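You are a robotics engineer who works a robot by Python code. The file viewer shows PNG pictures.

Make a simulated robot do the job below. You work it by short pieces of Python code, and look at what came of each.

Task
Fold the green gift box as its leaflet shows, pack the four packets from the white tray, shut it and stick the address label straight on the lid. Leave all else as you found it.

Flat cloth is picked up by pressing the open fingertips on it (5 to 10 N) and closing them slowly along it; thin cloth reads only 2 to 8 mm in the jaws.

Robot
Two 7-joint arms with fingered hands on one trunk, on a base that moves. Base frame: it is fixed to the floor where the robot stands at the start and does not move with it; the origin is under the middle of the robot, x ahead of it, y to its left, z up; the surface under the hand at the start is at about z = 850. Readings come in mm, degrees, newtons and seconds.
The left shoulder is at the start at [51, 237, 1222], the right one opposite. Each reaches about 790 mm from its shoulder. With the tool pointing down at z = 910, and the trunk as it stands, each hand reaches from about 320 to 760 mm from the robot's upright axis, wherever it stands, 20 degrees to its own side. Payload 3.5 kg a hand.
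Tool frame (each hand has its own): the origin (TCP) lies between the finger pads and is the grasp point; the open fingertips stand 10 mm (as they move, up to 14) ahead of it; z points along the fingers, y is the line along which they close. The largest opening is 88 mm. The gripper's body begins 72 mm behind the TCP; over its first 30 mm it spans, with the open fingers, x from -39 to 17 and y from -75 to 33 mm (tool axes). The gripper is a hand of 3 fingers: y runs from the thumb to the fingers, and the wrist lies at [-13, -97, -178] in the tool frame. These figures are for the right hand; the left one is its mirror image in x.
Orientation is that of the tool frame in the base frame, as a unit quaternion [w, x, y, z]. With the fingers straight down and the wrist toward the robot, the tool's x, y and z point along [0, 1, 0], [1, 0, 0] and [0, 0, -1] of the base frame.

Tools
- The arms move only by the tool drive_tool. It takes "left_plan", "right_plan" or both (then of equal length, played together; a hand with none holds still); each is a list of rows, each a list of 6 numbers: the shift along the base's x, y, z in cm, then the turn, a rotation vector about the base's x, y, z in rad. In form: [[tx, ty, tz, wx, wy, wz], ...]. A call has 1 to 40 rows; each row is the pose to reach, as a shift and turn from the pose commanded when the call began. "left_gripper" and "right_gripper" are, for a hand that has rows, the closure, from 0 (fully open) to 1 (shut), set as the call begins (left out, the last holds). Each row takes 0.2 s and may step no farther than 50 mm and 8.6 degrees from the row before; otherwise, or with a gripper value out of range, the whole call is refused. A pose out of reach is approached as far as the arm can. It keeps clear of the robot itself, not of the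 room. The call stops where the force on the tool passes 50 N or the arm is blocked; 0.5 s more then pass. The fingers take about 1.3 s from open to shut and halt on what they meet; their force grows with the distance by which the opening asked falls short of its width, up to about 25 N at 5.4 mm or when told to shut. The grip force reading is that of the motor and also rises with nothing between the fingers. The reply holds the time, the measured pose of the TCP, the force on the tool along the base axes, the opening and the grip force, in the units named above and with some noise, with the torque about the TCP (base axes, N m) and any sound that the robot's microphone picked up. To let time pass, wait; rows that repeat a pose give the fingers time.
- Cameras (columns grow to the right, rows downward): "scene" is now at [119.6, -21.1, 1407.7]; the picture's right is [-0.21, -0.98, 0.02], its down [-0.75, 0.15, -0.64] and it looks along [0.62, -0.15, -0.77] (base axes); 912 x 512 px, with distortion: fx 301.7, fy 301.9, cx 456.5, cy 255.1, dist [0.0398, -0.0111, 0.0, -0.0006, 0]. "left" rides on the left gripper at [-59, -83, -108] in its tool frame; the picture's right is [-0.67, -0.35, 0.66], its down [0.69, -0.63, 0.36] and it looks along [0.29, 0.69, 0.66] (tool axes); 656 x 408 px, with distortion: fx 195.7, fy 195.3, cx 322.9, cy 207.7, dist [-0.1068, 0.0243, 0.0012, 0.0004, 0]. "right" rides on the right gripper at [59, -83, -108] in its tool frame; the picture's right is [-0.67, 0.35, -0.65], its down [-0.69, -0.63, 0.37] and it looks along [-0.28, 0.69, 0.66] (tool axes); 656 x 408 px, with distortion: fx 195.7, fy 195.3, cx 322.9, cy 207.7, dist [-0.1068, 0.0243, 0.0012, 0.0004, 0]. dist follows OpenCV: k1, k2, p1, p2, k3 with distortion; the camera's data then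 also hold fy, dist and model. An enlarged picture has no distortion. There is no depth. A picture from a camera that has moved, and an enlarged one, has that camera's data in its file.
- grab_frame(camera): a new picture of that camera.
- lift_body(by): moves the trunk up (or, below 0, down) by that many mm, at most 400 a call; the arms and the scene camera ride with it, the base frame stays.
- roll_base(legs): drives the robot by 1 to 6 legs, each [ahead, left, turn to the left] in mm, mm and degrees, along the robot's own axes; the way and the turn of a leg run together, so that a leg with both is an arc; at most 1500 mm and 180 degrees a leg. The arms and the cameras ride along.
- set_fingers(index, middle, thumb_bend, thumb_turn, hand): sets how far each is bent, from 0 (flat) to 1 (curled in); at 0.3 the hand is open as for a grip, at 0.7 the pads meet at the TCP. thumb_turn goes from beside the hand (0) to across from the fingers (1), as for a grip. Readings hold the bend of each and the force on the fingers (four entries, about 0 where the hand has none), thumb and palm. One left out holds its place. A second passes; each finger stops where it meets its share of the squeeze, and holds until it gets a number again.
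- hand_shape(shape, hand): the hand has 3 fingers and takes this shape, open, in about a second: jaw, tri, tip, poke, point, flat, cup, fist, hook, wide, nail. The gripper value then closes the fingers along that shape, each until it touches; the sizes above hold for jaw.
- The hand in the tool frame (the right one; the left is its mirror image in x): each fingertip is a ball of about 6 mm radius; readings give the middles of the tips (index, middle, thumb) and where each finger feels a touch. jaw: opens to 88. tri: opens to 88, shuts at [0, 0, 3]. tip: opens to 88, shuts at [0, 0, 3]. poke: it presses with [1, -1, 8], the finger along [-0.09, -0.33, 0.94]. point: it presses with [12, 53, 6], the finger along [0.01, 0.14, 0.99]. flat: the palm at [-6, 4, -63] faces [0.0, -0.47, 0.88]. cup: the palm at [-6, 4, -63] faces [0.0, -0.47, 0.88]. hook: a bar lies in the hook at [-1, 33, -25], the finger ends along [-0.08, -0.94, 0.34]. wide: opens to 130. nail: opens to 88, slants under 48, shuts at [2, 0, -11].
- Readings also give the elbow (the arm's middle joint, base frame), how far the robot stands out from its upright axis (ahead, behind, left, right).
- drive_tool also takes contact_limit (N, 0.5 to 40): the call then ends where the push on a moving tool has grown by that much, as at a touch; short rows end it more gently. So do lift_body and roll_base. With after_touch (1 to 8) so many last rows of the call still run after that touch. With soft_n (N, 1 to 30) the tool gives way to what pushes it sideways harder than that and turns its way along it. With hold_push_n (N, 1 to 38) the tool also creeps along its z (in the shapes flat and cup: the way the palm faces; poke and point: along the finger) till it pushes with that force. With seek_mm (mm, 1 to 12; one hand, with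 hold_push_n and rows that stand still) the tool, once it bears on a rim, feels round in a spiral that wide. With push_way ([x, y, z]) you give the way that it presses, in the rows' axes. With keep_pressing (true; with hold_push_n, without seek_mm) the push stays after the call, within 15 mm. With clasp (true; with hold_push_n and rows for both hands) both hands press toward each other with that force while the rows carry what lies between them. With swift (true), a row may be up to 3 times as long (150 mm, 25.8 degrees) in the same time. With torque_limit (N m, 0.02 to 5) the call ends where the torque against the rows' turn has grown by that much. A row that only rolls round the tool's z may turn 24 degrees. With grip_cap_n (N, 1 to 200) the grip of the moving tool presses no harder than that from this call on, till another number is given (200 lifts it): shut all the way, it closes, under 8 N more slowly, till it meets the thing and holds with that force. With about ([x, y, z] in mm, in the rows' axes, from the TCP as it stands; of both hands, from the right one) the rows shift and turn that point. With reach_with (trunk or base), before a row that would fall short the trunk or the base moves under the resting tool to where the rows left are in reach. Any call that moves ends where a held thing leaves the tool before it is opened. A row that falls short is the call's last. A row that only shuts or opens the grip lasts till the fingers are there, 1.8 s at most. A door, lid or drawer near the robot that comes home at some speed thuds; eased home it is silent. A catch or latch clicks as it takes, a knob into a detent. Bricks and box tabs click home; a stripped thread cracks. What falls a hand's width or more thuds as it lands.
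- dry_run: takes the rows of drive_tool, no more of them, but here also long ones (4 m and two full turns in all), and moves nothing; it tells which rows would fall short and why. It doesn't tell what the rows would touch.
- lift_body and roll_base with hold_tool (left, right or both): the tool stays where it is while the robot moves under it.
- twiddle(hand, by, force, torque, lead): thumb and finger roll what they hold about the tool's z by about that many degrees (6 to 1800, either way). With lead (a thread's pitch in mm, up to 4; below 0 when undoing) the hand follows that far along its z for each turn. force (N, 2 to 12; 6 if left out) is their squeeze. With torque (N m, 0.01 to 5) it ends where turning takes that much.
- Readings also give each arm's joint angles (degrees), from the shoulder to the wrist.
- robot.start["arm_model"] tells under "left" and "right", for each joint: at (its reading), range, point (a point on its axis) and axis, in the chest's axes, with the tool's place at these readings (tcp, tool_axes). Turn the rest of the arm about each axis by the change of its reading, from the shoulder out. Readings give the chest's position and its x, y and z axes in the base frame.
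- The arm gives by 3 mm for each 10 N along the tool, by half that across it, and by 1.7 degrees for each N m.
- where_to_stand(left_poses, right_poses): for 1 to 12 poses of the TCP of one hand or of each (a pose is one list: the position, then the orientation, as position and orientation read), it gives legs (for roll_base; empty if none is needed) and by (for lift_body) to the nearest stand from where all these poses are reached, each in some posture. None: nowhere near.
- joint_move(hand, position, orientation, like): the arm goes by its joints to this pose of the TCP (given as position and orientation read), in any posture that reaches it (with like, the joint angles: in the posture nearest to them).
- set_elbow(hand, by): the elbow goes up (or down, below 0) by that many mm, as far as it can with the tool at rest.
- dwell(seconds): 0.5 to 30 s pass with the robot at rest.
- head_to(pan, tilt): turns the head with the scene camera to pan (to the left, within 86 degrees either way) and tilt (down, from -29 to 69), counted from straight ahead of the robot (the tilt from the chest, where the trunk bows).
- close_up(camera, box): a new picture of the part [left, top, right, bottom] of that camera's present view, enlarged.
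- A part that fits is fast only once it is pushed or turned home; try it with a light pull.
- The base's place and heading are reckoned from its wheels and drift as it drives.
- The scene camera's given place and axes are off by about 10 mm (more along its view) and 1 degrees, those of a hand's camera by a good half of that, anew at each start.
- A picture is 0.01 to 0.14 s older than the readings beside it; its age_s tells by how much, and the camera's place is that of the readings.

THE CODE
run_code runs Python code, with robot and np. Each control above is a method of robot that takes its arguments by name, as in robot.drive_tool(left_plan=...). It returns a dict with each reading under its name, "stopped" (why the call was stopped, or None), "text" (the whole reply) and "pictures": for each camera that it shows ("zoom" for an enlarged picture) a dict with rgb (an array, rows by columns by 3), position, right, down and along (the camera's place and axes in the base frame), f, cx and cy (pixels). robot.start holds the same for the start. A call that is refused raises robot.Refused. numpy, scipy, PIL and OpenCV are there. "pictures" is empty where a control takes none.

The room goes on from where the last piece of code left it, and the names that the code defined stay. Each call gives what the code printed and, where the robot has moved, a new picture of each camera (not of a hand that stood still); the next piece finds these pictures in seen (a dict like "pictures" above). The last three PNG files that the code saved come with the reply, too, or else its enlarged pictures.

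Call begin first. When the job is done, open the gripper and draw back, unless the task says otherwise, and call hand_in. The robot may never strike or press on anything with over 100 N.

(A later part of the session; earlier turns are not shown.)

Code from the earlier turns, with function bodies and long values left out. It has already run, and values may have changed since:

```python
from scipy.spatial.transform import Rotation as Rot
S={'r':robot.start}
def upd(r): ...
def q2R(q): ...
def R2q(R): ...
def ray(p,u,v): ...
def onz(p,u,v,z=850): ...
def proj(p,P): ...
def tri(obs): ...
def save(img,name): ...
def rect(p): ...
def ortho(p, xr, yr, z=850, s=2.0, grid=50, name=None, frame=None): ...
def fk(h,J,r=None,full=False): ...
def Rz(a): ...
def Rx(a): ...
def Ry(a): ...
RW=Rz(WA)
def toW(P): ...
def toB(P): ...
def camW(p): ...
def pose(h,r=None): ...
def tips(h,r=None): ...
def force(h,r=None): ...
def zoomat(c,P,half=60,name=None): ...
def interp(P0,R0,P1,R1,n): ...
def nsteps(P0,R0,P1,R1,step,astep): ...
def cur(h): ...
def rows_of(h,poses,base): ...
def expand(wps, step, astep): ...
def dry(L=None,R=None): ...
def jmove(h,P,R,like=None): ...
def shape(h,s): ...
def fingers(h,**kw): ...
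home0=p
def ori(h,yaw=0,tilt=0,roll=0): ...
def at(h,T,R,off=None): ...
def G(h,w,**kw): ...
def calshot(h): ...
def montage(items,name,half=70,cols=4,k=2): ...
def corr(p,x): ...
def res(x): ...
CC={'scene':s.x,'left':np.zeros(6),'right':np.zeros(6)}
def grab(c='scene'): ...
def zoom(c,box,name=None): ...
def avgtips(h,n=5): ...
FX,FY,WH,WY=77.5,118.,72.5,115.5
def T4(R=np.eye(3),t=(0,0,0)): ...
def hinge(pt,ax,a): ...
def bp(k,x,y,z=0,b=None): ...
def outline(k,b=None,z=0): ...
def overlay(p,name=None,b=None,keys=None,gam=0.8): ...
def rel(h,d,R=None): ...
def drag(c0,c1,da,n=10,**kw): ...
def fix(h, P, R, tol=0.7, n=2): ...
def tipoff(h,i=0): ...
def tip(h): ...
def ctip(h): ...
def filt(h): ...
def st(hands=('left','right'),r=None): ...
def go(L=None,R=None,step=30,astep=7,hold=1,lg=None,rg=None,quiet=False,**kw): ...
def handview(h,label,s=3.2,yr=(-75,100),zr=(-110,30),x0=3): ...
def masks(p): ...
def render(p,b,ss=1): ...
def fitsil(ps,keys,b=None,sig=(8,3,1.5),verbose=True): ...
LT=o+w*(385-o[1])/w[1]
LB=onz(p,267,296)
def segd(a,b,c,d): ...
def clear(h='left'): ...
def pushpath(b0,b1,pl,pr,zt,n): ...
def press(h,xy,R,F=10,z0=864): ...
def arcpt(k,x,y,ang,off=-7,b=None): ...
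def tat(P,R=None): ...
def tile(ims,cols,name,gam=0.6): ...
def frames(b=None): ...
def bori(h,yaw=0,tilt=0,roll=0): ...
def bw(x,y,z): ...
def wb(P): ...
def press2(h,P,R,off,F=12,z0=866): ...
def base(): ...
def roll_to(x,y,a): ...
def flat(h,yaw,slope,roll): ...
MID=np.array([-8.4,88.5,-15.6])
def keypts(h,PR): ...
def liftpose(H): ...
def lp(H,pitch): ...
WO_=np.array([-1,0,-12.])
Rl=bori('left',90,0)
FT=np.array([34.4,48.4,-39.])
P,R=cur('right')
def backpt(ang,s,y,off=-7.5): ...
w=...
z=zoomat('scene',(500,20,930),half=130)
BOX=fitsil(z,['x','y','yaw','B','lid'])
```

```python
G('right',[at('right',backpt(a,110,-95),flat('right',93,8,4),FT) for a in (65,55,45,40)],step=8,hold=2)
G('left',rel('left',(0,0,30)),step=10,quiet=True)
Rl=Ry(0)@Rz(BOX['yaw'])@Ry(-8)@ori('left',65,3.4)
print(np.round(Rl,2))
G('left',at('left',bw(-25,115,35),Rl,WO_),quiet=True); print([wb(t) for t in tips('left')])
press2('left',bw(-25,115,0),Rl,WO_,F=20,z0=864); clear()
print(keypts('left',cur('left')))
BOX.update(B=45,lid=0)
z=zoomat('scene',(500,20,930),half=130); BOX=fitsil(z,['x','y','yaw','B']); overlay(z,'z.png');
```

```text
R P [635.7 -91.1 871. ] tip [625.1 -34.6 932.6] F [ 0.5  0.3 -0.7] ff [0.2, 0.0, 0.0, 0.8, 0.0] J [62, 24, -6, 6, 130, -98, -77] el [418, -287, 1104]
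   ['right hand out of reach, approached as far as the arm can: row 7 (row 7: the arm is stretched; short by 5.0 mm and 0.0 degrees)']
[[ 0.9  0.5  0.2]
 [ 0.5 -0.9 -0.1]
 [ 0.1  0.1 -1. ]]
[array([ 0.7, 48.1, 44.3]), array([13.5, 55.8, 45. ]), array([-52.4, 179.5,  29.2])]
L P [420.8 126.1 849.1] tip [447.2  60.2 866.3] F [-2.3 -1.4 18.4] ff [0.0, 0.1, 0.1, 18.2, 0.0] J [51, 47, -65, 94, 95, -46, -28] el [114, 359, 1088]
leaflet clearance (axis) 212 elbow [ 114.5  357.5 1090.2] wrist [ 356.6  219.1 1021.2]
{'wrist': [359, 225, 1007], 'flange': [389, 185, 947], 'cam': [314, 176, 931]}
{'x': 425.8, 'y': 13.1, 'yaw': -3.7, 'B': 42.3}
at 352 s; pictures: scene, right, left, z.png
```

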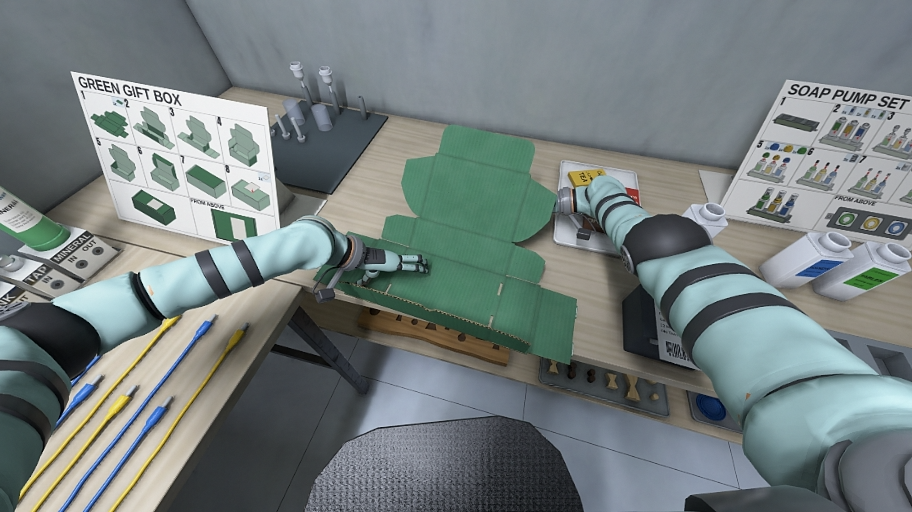

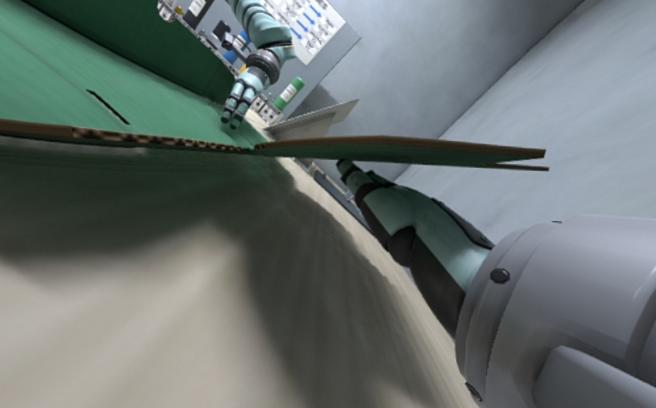

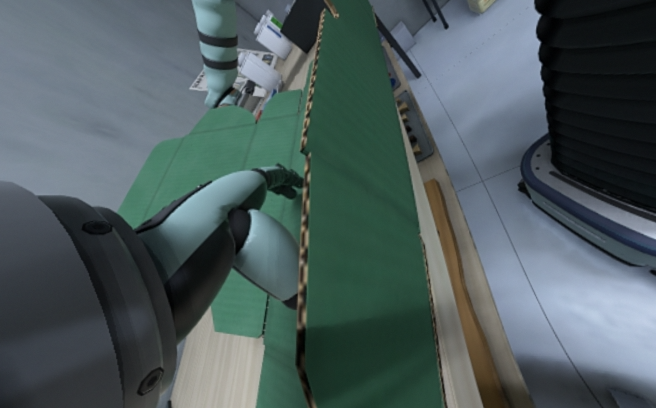

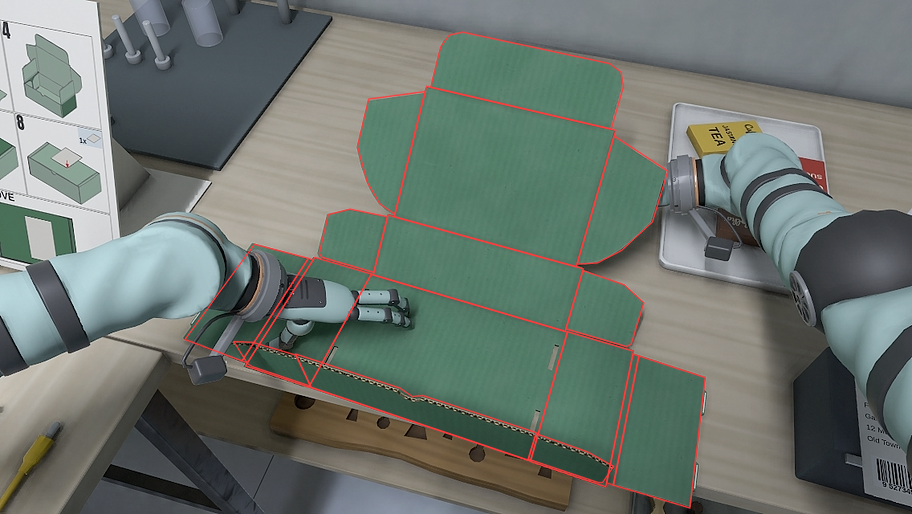

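```python
P,R=cur('left'); TW=np.array([-0.1,-70,-13.]); T=P+R@TW
ax=R[:,0]
R2=Rot.from_rotvec(ax*np.radians(6.3)).as_matrix()@R
if (R2@np.array([0,70,0]))[2]>(R@np.array([0,70,0]))[2]: R2=Rot.from_rotvec(-ax*np.radians(6.3)).as_matrix()@R
G('left',at('left',T+[0,0,1.0],R2,TW),astep=1.5,hold=2); print([wb(t) for t in tips('left')])
P,R=cur('right'); print(wb(P+R@FT))
w=[at('right',backpt(a,s,y),flat('right',yw,8,4),FT) for a,s,y,yw in ((46,118,-92,96),(55,112,-90,95),(65,106,-88,95),(75,102,-85,95),(85,100,-85,95),(93,100,-85,95))]
G('right',w[:3],step=8,hold=2); G('right',w[3:],step=8,hold=2); st('left')
BOX.update(B=93,lid=0)
z=zoomat('scene',(480,20,930),half=130); BOX=fitsil(z,['x','y','yaw','B']); overlay(z,'z.png');
```

```text
L P [420.9 127.  844.4] tip [448.3  61.5 857.5] F [-3.6  1.7 21.8] ff [1.8, 8.2, 0.1, 12.7, 0.0] J [53, 46, -67, 94, 90, -48, -21] el [129, 352, 1095]
[array([19.4, 49.7,  7.5]), array([32.6, 56.8,  9. ]), array([-51.9, 172.3,   7. ])]
[183.5 -76.1  82.4]
R P [ 579.3 -102.3  883.1] tip [572.7 -45.3 944.7] F [ 1.9 -0.  -0.1] ff [0.0, 0.1, 0.2, 2.0, 0.0] J [32, 29, -8, 66, 123, -83, -52] el [334, -380, 996]
R P [532.4 -92.1 891.9] tip [525.4 -35.1 953.5] F [ 1.9 -0.2 -0.3] ff [0.0, 0.0, 0.0, 2.0, 0.0] J [24, 30, -9, 82, 118, -78, -46] el [299, -406, 974]
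   ['the right forearm leant on something, up to 35 N', 'hardest press of base, trunk or arm so far: 31 N']
L P [423.5 127.2 844.5] tip [451.3  62.1 856.6] F [-2.8 -1.7 24.2] ff [1.9, 9.5, 0.0, 12.5, 0.0] J [54, 46, -67, 94, 91, -48, -22] el [128, 356, 1092]
   ['the right forearm leant on something, up to 35 N', 'hardest press of base, trunk or arm so far: 31 N']
{'x': 425.6, 'y': 13.5, 'yaw': -3.6, 'B': 92.6}
at 359 s; hardest press of base, trunk or arm so far: 31 N; pictures: scene, right, left, z.png
```

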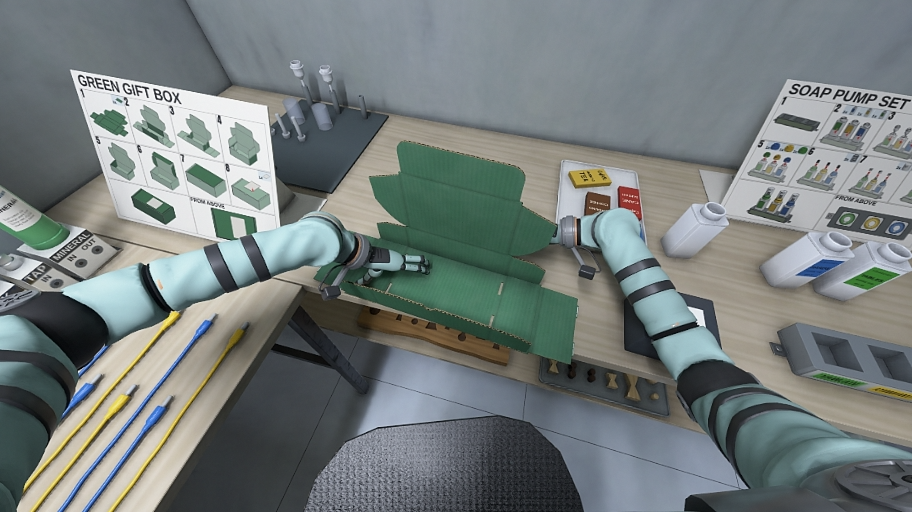

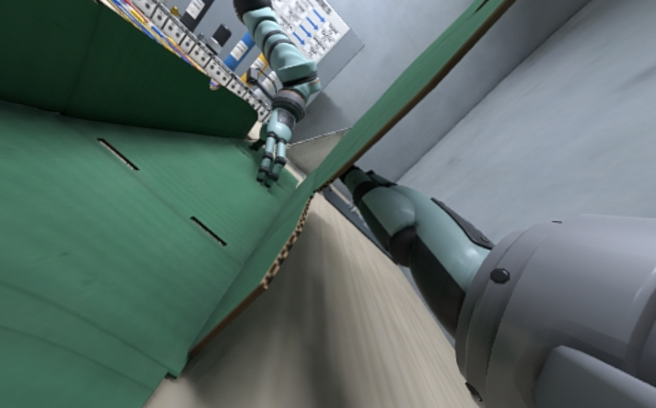

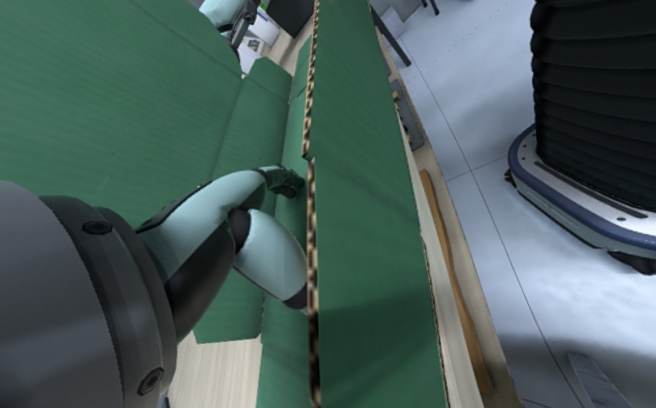

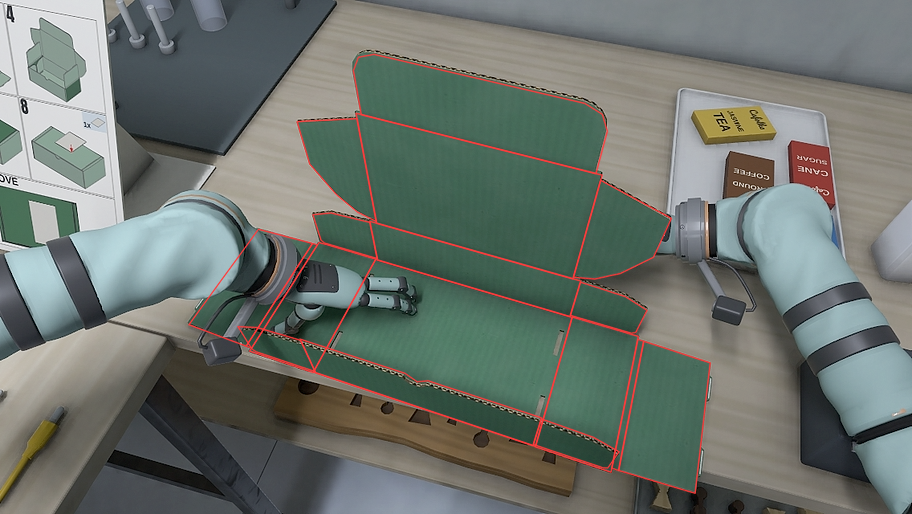

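```python
G('right',[at('right',backpt(85,104,-88),flat('right',94,22,4),FT),at('right',backpt(70,110,-95),flat('right',88,26,4),FT),at('right',backpt(52,125,-120),flat('right',80,28,4),FT)],step=8,astep=4,hold=2); clear('right')
G('right',[at('right',bw(160,-190,130),flat('right',70,28,4),FT),at('right',bw(60,-260,260),flat('right',55,30,4),FT)],hold=2); clear('right')
p=grab()
a=ortho(p,(330,760),(-620,-230),z=850,s=1.5); b=ortho(corr(home0,CC['scene']),(330,760),(-620,-230),z=850,s=1.5)
save(np.hstack([b,a]),'z2.png')
zd=zoomat('scene',(450,-400,900),half=60,name='z.png')
```

```text
R P [ 600.9 -161.6  893.1] tip [613.  -87.7 931.6] F [ 0.2  0.2 -0.2] ff [0.0, 0.0, 0.0, 0.0, 0.0] J [30, 40, -12, 81, 102, -76, -25] el [338, -435, 1019]
   ['the right forearm leant on something, up to 37 N', 'hardest press of base, trunk or arm so far: 33 N']
elbow [ 333.5 -435.1 1019.8] wrist [ 584.3 -297.4 1045.9]
R P [ 466.4 -301.9 1057.5] tip [ 509.7 -239.1 1093.3] F [-0.4 -0.2  0. ] ff [0.1, 0.1, 0.0, 0.0, 0.1] J [-12, 69, 26, 133, 104, -73, 23] el [208, -604, 1119]
   ['hardest press of base, trunk or arm so far: 33 N']
elbow [ 203.6 -605.2 1120.6] wrist [ 396.2 -413.9 1214.6]
at 366 s; hardest press of base, trunk or arm so far: 33 N; pictures: scene, right, z2.png, z.png
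```

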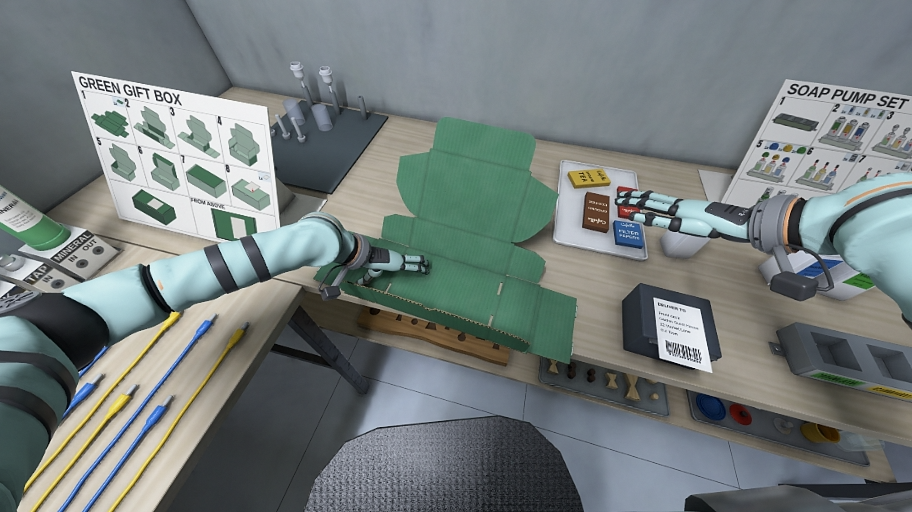

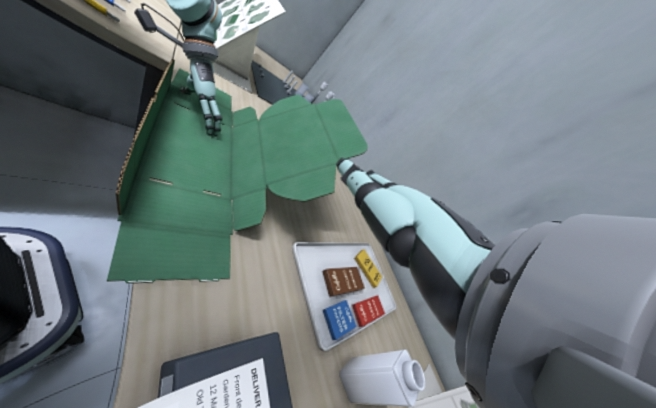

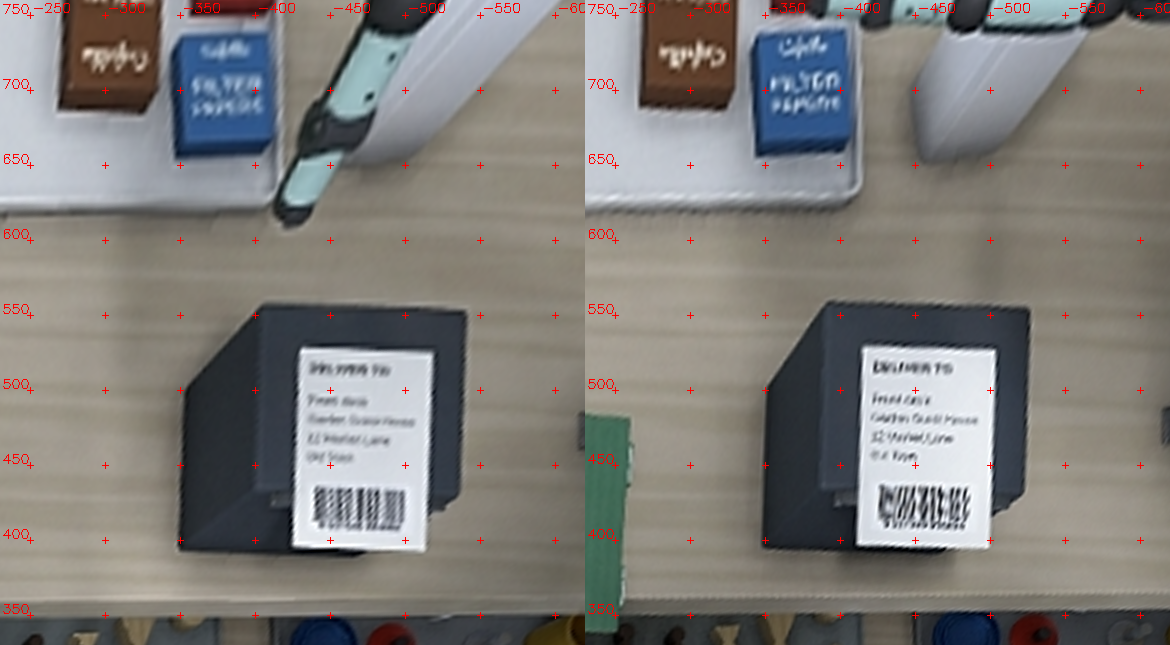

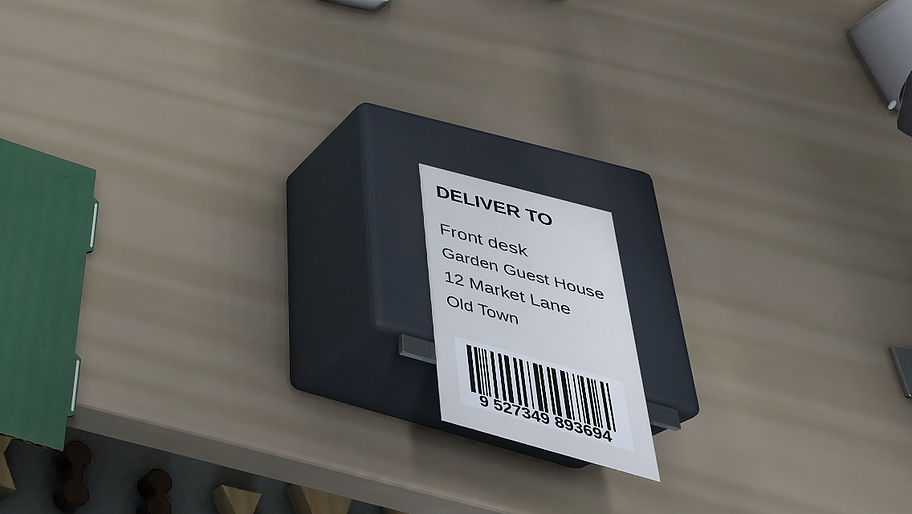

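```python
OBS={'disp':((392,-468,850),(508,-347,924)),'bottle':((645,-505,850),(705,-440,990)),'table':((346,-1500,800),(1010,1000,850)),'ltable':((-900,303,800),(346,1000,862)),'tray':((615,-415,850),(945,-190,880))}
def boxd(P,lo,hi): return np.linalg.norm(np.maximum(0,np.maximum(np.array(lo)-P,P-np.array(hi))),axis=-1)
def armpts(h,J=None):
    P,R,pts,_=fk(h,S['r'][h+'_joint angles'] if J is None else J,full=True); return np.array([toW(q) for q in pts])
def clearance(h,pts=None):
    pts=armpts(h) if pts is None else pts
    A=np.vstack([np.linspace(pts[1],pts[3],10),np.linspace(pts[3],pts[5],14)]); rad=np.r_[np.full(10,60.),np.linspace(60,50,14)]
    out={k:float((boxd(A,*v)-rad).min()) for k,v in OBS.items()}
    Lf=np.vstack([np.linspace(LB,LT,20)+[0,y,0] for y in range(0,400,30)])
    out['leaflet']=float((np.linalg.norm(A[:,None]-Lf[None],axis=2).min(1)-rad).min())
    return out
def clear(h='left'):
    c=clearance(h); k=min(c,key=c.get); print('  ',h,'min clearance',k,round(c[k]))
_st0=st
def st(hands=('left','right'),r=None):
    r=r or S['r']
    if isinstance(hands,str): hands=(hands,)
    for h in hands:
        P,R=pose(h,r); mf=r.get(h+'_mean force')
        F=np.array(mf)@RW if mf is not None else force(h,r)
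        c=clearance(h); k=min(c,key=c.get)
        print(h[0].upper(),'P',P,'F',F,'ff',r.get(h+'_finger forces')[:3]+r.get(h+'_finger forces')[4:],'J',np.round(r[h+'_joint angles']).astype(int).tolist(),'el',np.round(toW(r[h+'_elbow'])).astype(int).tolist(),k,round(c[k]))
    extra=[l for l in r['text'].split('\n') if not l.startswith(('left_','right_','time_s','trunk travel','robot x','stands out','chest ','head pan','left joints allow','right joints allow','hardest press'))]
    if extra: print('  ',extra)
z=zoomat('scene',(500,20,900),half=130); BOX['B']=55; BOX=fitsil(z,['x','y','yaw','B'])
G('right',at('right',bw(170,-200,130),flat('right',78,28,4),FT))
G('right',at('right',backpt(42,115,-185),flat('right',86,28,4),FT),step=15)
G('right',at('right',backpt(44,112,-110),flat('right',92,28,4),FT),step=10)
G('right',[at('right',backpt(a,s,y),flat('right',95,28,4),FT) for a,s,y in ((55,108,-95),(65,104,-88),(75,102,-85))],step=8)
G('right',[at('right',backpt(a,s,y),flat('right',95,28,4),FT) for a,s,y in ((85,100,-85),(92,100,-85))],step=8)
```

```text
{'x': 425.9, 'y': 13.0, 'yaw': -3.6, 'B': 54.4}
R P [ 601.6 -245.5  929. ] F [-0.4  0.2  0.6] ff [0.0, 0.0, 0.1, 0.0, 0.0] J [24, 50, -6, 85, 112, -80, -25] el [320, -490, 1046] disp 74
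R P [ 605.8 -225.1  872.4] F [ 0.   0.2 -0.7] ff [0.0, 0.1, 0.0, 0.0, 0.0] J [28, 43, -10, 72, 114, -83, -39] el [331, -456, 1029] bottle 47
R P [ 613.5 -146.7  872.7] F [0.2 0.1 0. ] ff [0.1, 0.1, 0.0, 0.1, 0.0] J [38, 36, -15, 64, 111, -84, -40] el [363, -397, 1032] disp 50
R P [ 563.3 -116.5  896.8] F [ 1.8 -0.5 -0.1] ff [0.1, 0.0, 0.0, 1.3, 0.1] J [33, 38, -18, 82, 108, -83, -29] el [350, -416, 1020] disp 45
R P [ 534.2 -115.3  900.5] F [ 2.5  0.4 -0.1] ff [0.0, 0.0, 0.0, 1.5, 0.0] J [29, 38, -18, 90, 106, -82, -24] el [333, -428, 1014] disp 41
at 376 s; hardest press of base, trunk or arm so far: 33 N; pictures: scene, right, 431_zoom.png
```

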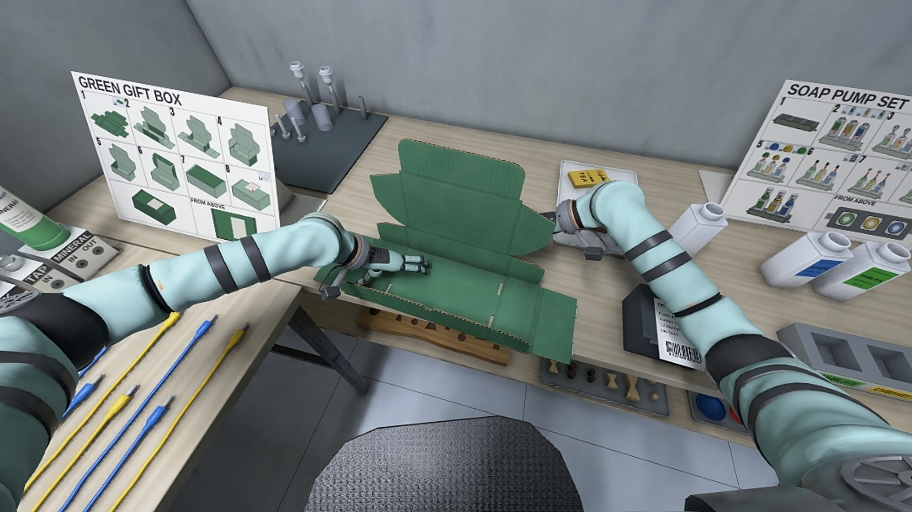

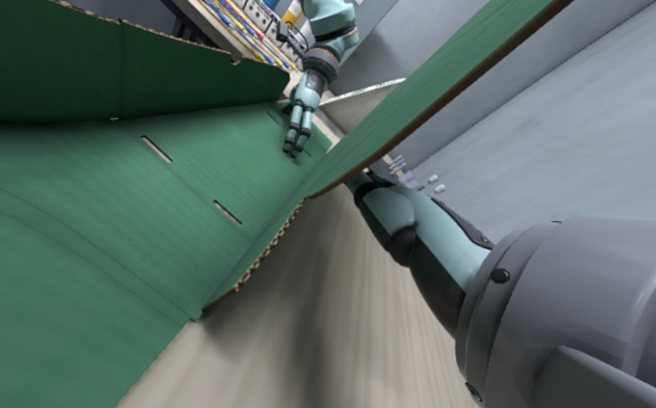

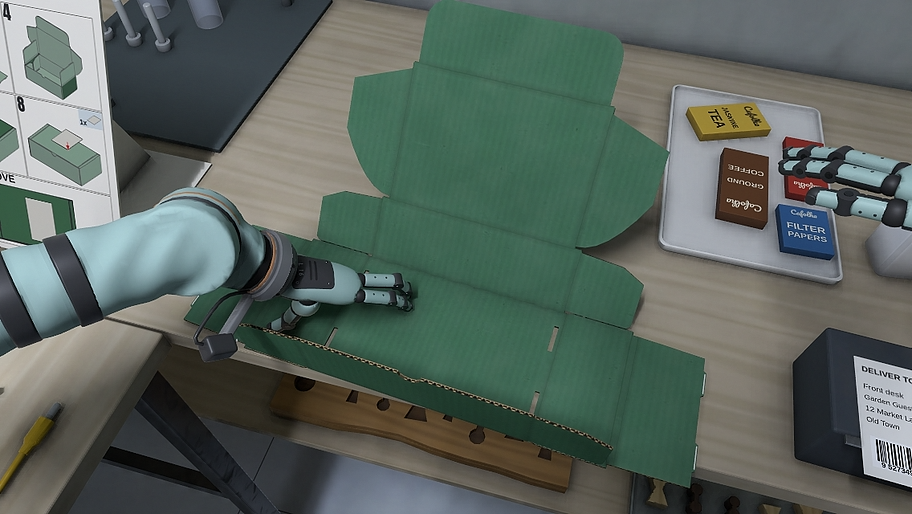

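```python
for a in (100,108,115,122):
    r=G('right',at('right',backpt(a,100,-85),flat('right',96,29,4),FT),step=6,hold=2); print('   L',r['left_finger forces'])
    if min(clearance('right').values())<15: break
BOX.update(B=a-2,lid=2)
z=zoomat('scene',(450,20,930),half=140); BOX=fitsil(z,['B','lid']); overlay(z,'z.png');
```

```text
R P [ 521.1 -112.2  900.7] F [ 2.1 -0.1  0.1] ff [0.0, 0.0, 0.1, 1.5, 0.0] J [28, 39, -19, 93, 105, -82, -22] el [329, -430, 1012] disp 42
   L [1.0, 10.6, 0.0, 0.0, 10.8, 0.0]
R P [ 505.  -114.1  898.1] F [ 1.8 -0.1  0.1] ff [0.0, 0.1, 0.1, 1.8, 0.0] J [26, 40, -19, 97, 104, -81, -21] el [323, -441, 1010] disp 41
   L [0.7, 11.3, 0.0, 0.0, 11.5, 0.0]
R P [ 494.5 -111.1  895.4] F [ 0.7 -0.4  1. ] ff [0.0, 0.0, 0.0, 1.7, 0.0] J [25, 39, -19, 99, 103, -80, -20] el [314, -443, 1005] disp 39
   L [1.0, 10.7, 0.1, 0.1, 10.5, 0.0]
R P [ 483.  -111.   889.1] F [1.9 0.2 0.2] ff [0.0, 0.0, 0.1, 1.7, 0.1] J [23, 39, -20, 101, 101, -79, -19] el [307, -445, 1002] disp 37
   L [0.6, 11.2, 0.0, 0.0, 11.2, 0.0]
{'B': 121.6, 'lid': -1.9}
at 382 s; hardest press of base, trunk or arm so far: 33 N; pictures: scene, right, z.png
```

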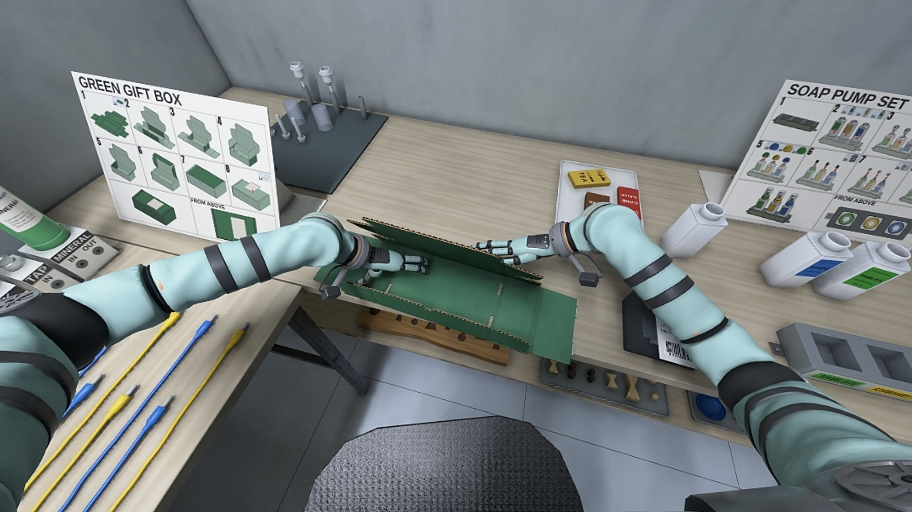

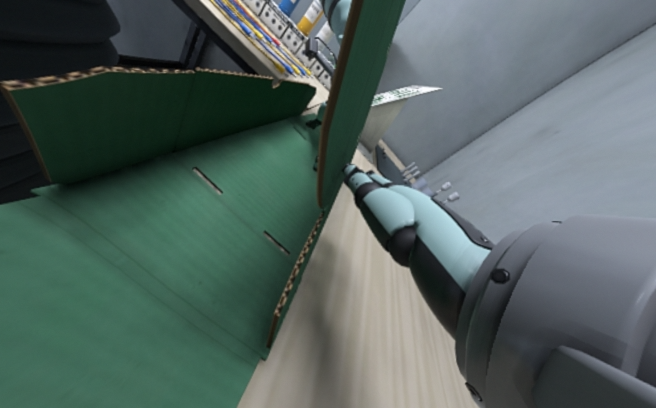

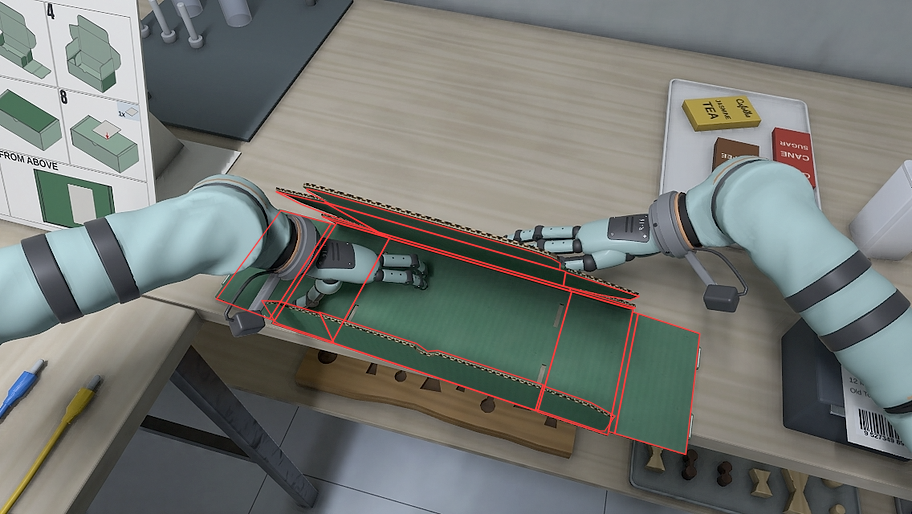

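```python
G('right',[at('right',backpt(a,100,-85),flat('right',96,29,4),FT) for a in (112,102,92,82,74)],step=5,hold=2)
BOX.update(B=88,lid=0)
z=zoomat('scene',(470,20,930),half=130); BOX=fitsil(z,['B','lid']); overlay(z,'z.png');
```

```text
R P [ 564.7 -116.2  894.9] F [-0.1  0.1 -0.3] ff [0.0, 0.1, 0.1, 0.0, 0.1] J [35, 38, -19, 80, 109, -84, -30] el [349, -411, 1028] disp 47
{'B': 83.5, 'lid': -1.5}
at 386 s; hardest press of base, trunk or arm so far: 33 N; pictures: scene, right, z.png
```

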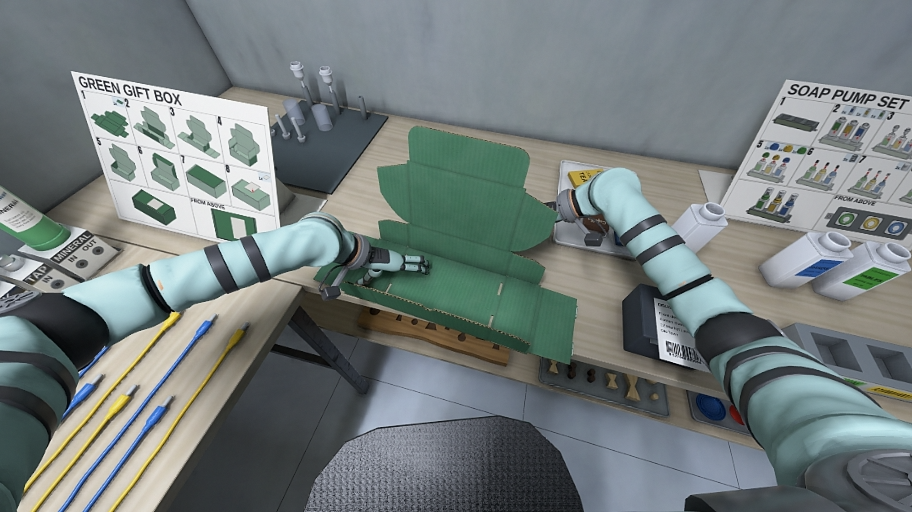

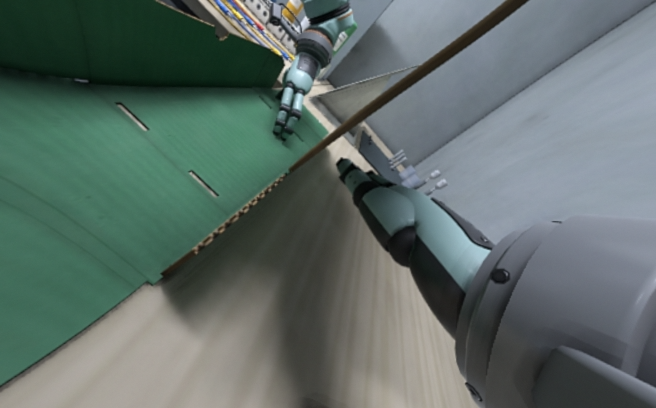

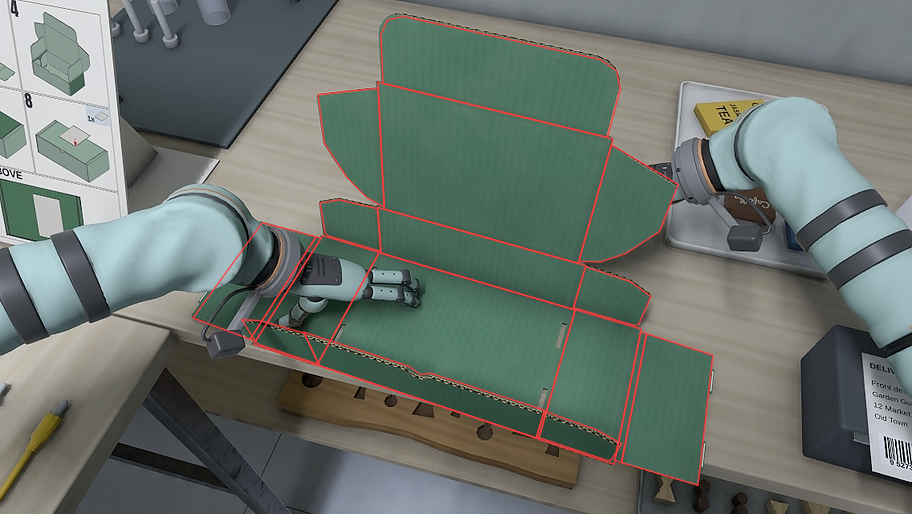

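```python
G('right',[at('right',backpt(a,100,-85),flat('right',96,29,4),FT) for a in (85,95,105,115,122)],step=8,hold=1)
for a in (125,128):
    r=G('right',at('right',backpt(a,100,-85),flat('right',96,29,4),FT),step=4,hold=3); print('   L',r['left_finger forces'])
G('right',[at('right',backpt(a,100,-85),flat('right',96,29,4),FT) for a in (118,108,98,88,76)],step=6,hold=2)
BOX.update(B=88,lid=0)
z=zoomat('scene',(470,20,930),half=130); BOX=fitsil(z,['B','lid']); overlay(z,'z.png');
```

```text
R P [ 483.6 -112.5  889.2] F [ 2.1 -0.4  0.7] ff [0.1, 0.0, 0.0, 1.8, 0.0] J [23, 39, -20, 101, 101, -79, -20] el [308, -447, 1000] disp 37
R P [ 479.9 -110.   886.9] F [ 2.3 -1.4  1.6] ff [0.0, 0.0, 0.0, 2.5, 0.0] J [22, 39, -20, 101, 101, -79, -20] el [304, -447, 998] disp 36
   L [0.7, 10.5, 0.0, 0.1, 11.2, 0.0]
R P [ 475.1 -111.8  884.7] F [ 1.8 -1.1  2.7] ff [0.1, 0.0, 0.0, 2.5, 0.0] J [22, 39, -20, 102, 100, -78, -20] el [303, -449, 996] disp 34
   L [0.7, 10.4, 0.0, 0.0, 11.4, 0.1]
R P [ 561.7 -116.6  897.2] F [-0.1 -0.  -0.1] ff [0.1, 0.1, 0.0, 0.0, 0.0] J [34, 38, -18, 81, 109, -84, -29] el [353, -413, 1021] disp 45
{'B': 97.2, 'lid': -3.0}
at 396 s; hardest press of base, trunk or arm so far: 33 N; pictures: scene, z.png
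```

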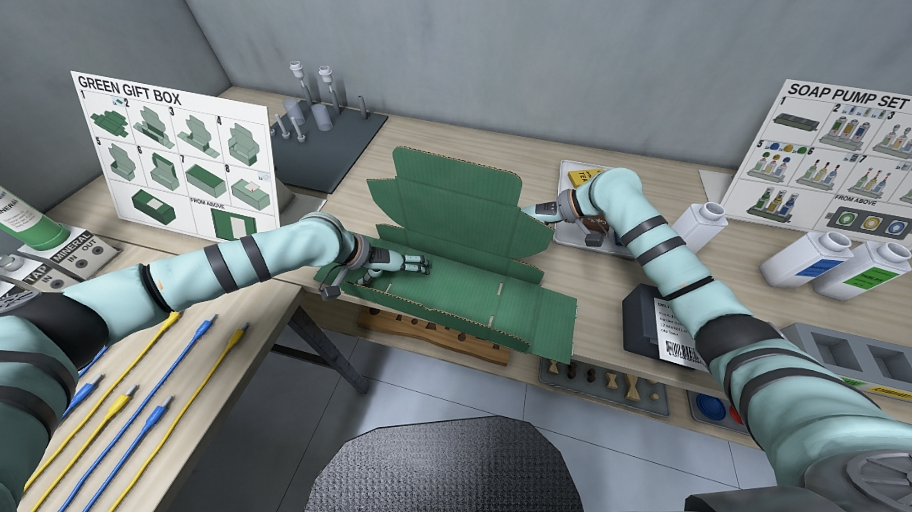

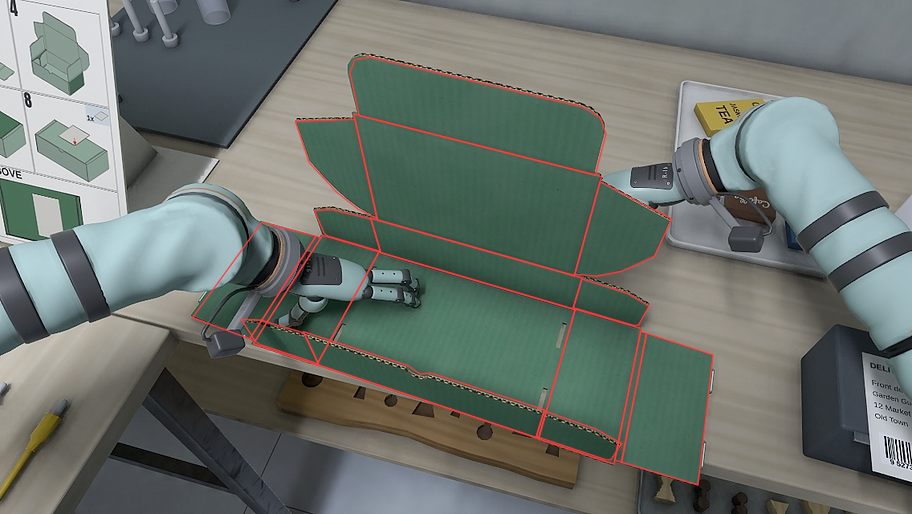

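```python
G('right',at('right',backpt(76,110,-200),flat('right',88,30,4),FT),step=20)
G('right',at('right',bw(60,-230,150),flat('right',65,32,0),FT),step=25)
shape('right','point')
Rr=bori('right',55,20)
G('right',at('right',bw(20,-190,150),Rr),quiet=True)
G('right',at('right',bw(45,-85,150),Rr))
def pushback(ang,s=150,y=-85):
    G('right',at('right',backpt(ang,s,y,7),Rr),step=5,hold=2)
    G('right',at('right',backpt(104,s,y,7),Rr),step=5,hold=3,quiet=True)
    global BOX
    BOX.update(B=88,lid=-2)
    z=zoomat('scene',(470,20,930),half=130); BOX=fitsil(z,['B','lid']); overlay(z,'z.png')
pushback(79)
```

```text
R P [ 550.8 -238.6  905.8] F [0.4 0.5 0.4] ff [0.2, 0.0, 0.0, 0.1, 0.0] J [20, 51, -8, 91, 116, -84, -29] el [304, -501, 1040] disp 65
R P [ 479.8 -275.7  953.2] F [-0.2  0.3  0.1] ff [0.0, 0.1, 0.0, 0.1, 0.0] J [-4, 58, 6, 124, 94, -71, 2] el [218, -570, 1057] disp 121
right point [[10.3, 53.7, -1.1], [-8.3, -6.5, -43.2], [16.1, 28.3, -22.7]] [0.28, 0.96, 0.97, 0.59]
R P [ 416.2 -227.7  977.8] F [ 0.2  0.1 -0.9] ff [0.0, 0.0, 0.0, 0.0, 0.0] J [-14, 49, 6, 144, 70, -65, 20] el [158, -559, 1024] disp 146
   ['right hand out of reach, approached as far as the arm can: row 3 (row 3: joint 4 at its end (1 is at the shoulder); short by 5.0 mm and 1.0 degrees)']
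R P [ 446.9 -124.5  980.6] F [-0.5 -0.2  0. ] ff [0.0, 0.0, 0.0, 0.0, 0.0] J [11, 39, -15, 138, 57, -80, 37] el [252, -474, 983] disp 90
R P [ 501.3 -125.5  980.6] F [-0.4  0.  -0.1] ff [0.3, 0.0, 0.0, 0.0, 0.0] J [16, 40, -13, 127, 61, -75, 31] el [280, -467, 993] disp 71
{'B': 83.5, 'lid': -4.3}
at 409 s; hardest press of base, trunk or arm so far: 33 N; pictures: scene, right, z.png
```

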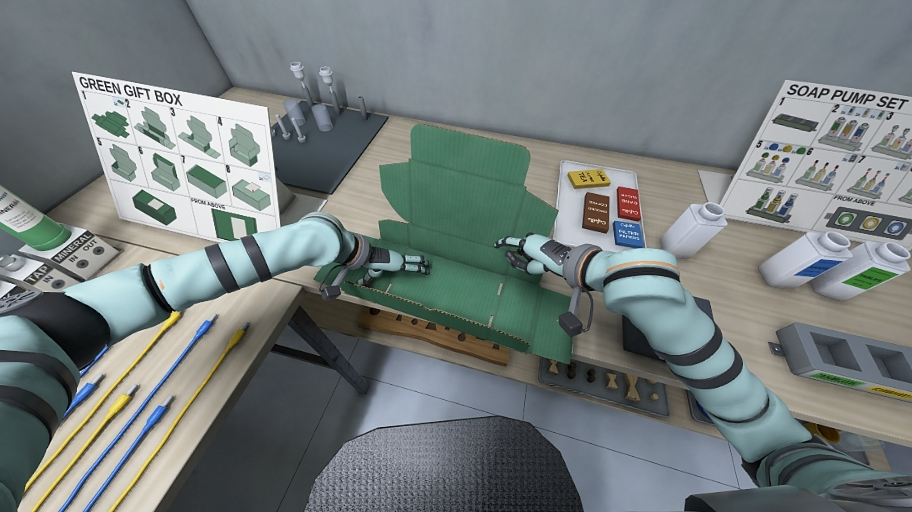

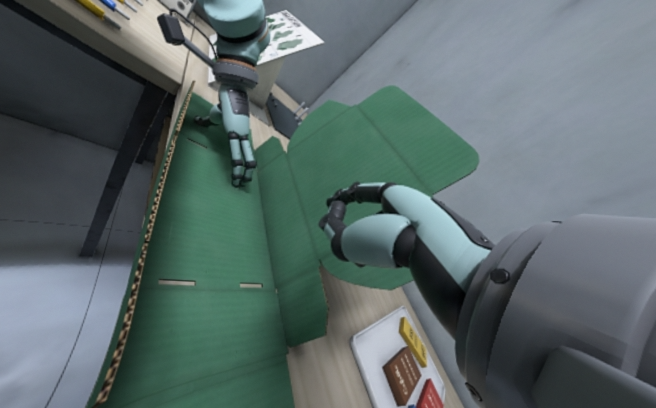

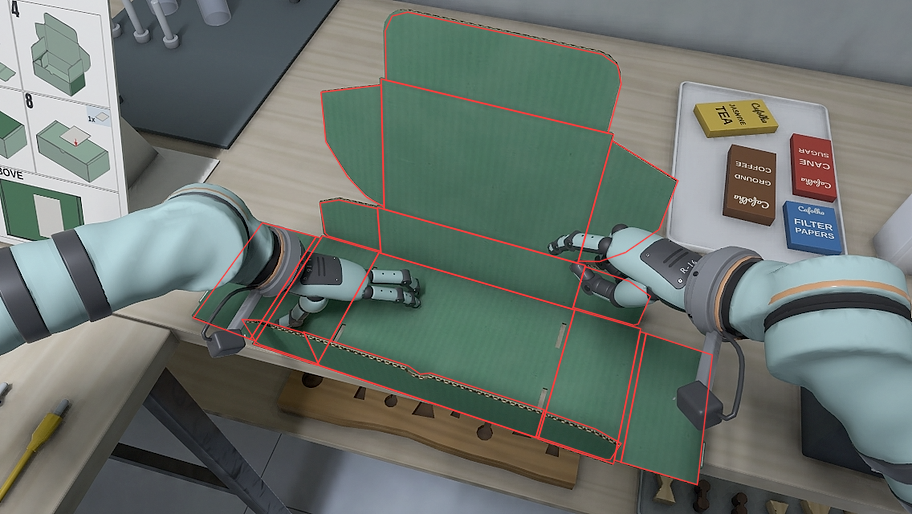

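```python
G('right',at('right',bw(45,-215,150),bori('right',75,12)),step=25)
Rr=bori('right',97,8)
G('right',at('right',bw(100,-215,110),Rr),step=25)
G('right',at('right',bw(100,-200,50),Rr),step=15)
def earpt(k,ang,r=58,h=30,off=-7,**kw):
    bb=dict(BOX); bb[k]=ang; bb.update(kw)
    sx=1 if k[1]=='B' else -1; sy=1 if k[2]=='L' else -1
    return bp(k,sx*(FX+h),sy*(WY+r),off,bb)
G('right',at('right',earpt('eBR',-10,62,32),Rr),step=10); print(keypts('right',cur('right')))
for a0,a1 in ((-10,20),(20,50),(50,80)):
    G('right',[at('right',earpt('eBR',a,59,32,B=87),Rr) for a in np.linspace(a0,a1,5)[1:]],hold=2)
BOX.update(eBR=80,B=88)
z=zoomat('scene',bw(40,-100,40),half=70); overlay(z,'z.png');
```

```text
R P [ 455.4 -256.2  990.5] F [0.  0.  0.2] ff [0.0, 0.0, 0.0, 0.0, 0.1] J [-3, 64, 6, 127, 106, -69, -5] el [226, -582, 1087] disp 149
R P [ 531.1 -258.9  951.2] F [-0.4  0.4 -0.5] ff [0.0, 0.0, 0.0, 0.0, 0.1] J [21, 60, -10, 97, 126, -89, -32] el [309, -528, 1081] disp 110
R P [ 531.4 -245.5  891. ] F [-0.6  0.3 -0.4] ff [0.1, 0.0, 0.1, 0.0, 0.0] J [20, 53, -13, 92, 119, -86, -38] el [305, -507, 1045] disp 71
R P [ 529.4 -220.2  874.2] F [ 0.1 -0.9  0.1] ff [0.0, 0.0, 0.0, 0.1, 0.0] J [21, 50, -16, 91, 115, -84, -38] el [307, -493, 1034] disp 56
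{'wrist': [549, -339, 1037], 'flange': [546, -288, 977], 'cam': [476, -320, 969]}
R P [ 499.2 -216.9  877.4] F [ 0.5 -0.3 -0.1] ff [0.9, 0.0, 0.0, 0.0, 0.1] J [16, 50, -14, 100, 112, -82, -34] el [287, -509, 1027] disp 55
R P [ 469.5 -199.   877.8] F [ 0.6 -0.4 -0.1] ff [1.1, 0.0, 0.1, 0.1, 0.0] J [13, 50, -15, 106, 108, -79, -29] el [276, -510, 1024] disp 55
R P [ 454.9 -170.9  880.8] F [ 1.2 -0.5  0.3] ff [1.0, 0.1, 0.1, 0.1, 0.1] J [15, 48, -18, 110, 103, -78, -25] el [280, -500, 1015] disp 53
at 420 s; hardest press of base, trunk or arm so far: 33 N; pictures: scene, right, z.png
```

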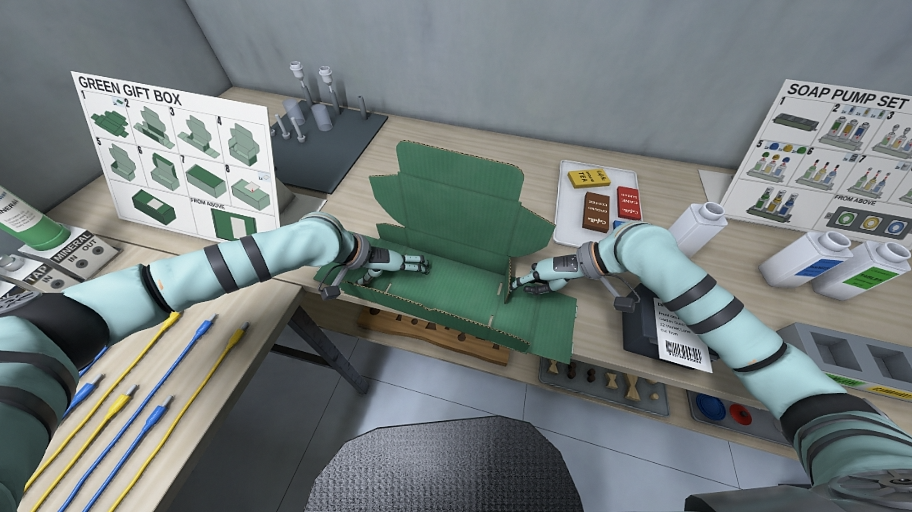

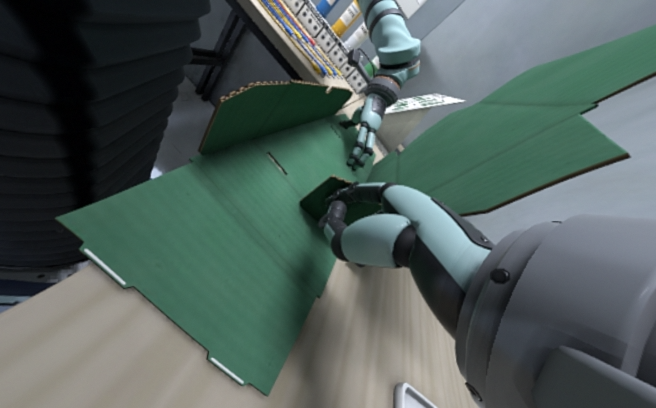

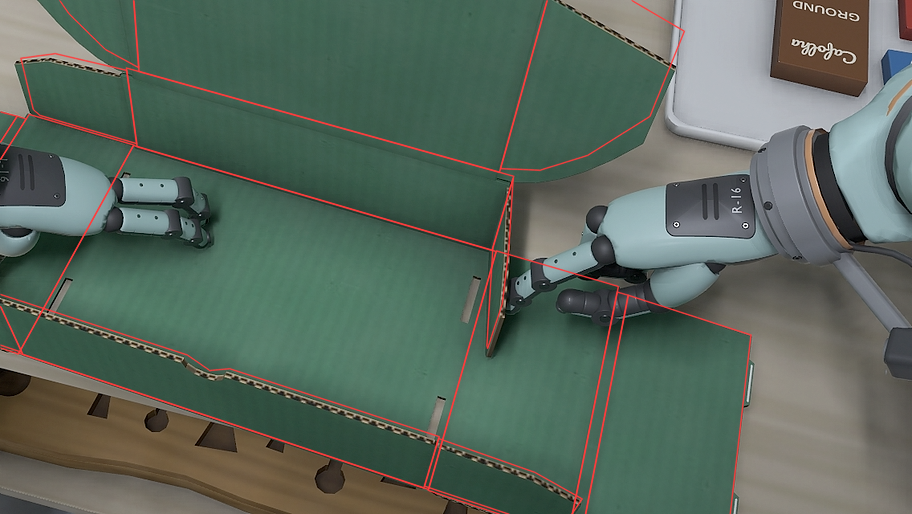

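```python
G('right',[at('right',earpt('eBR',a,58,32,B=90),Rr) for a in (90,100,110,119)],hold=2)
G('right',[at('right',earpt('eBR',a,58,32,B=90),Rr) for a in (105,90,75,60)],hold=1,step=8)
G('right',at('right',bw(0,-190,60),bori('right',90,8)))
BOX.update(eBR=86,B=91,F=85,lid=-3)
z=zoomat('scene',bw(0,-100,40),half=70); overlay(z,'z.png');
t=at('right',earpt('eFR',-10,64,32),bori('right',78,8)); print(keypts('right',t)); dry(R=t);
```

```text
R P [ 457.6 -131.5  875.5] F [ 0.  -0.7 -0.4] ff [1.0, 0.0, 0.0, 0.1, 0.0] J [20, 43, -22, 107, 98, -78, -21] el [291, -469, 1005] disp 42
R P [ 462.4 -189.5  874.8] F [0.2 0.1 0.4] ff [0.0, 0.0, 0.1, 0.0, 0.0] J [13, 50, -17, 108, 106, -78, -29] el [276, -510, 1024] disp 53
R P [ 423.4 -228.6  904.1] F [ 0.1 -0.6  0. ] ff [0.0, 0.0, 0.0, 0.0, 0.1] J [0, 56, -8, 122, 104, -73, -20] el [226, -554, 1038] disp 87
{'wrist': [295, -331, 1037], 'flange': [308, -282, 977], 'cam': [232, -289, 969]}
every row is in reach
right fingertips at the last pose, as now bent (base frame): [[458.0, 17.0, 882.0], [442.0, -48.0, 922.0], [440.0, -6.0, 900.0]]
at 425 s; hardest press of base, trunk or arm so far: 33 N; pictures: scene, right, z.png
```

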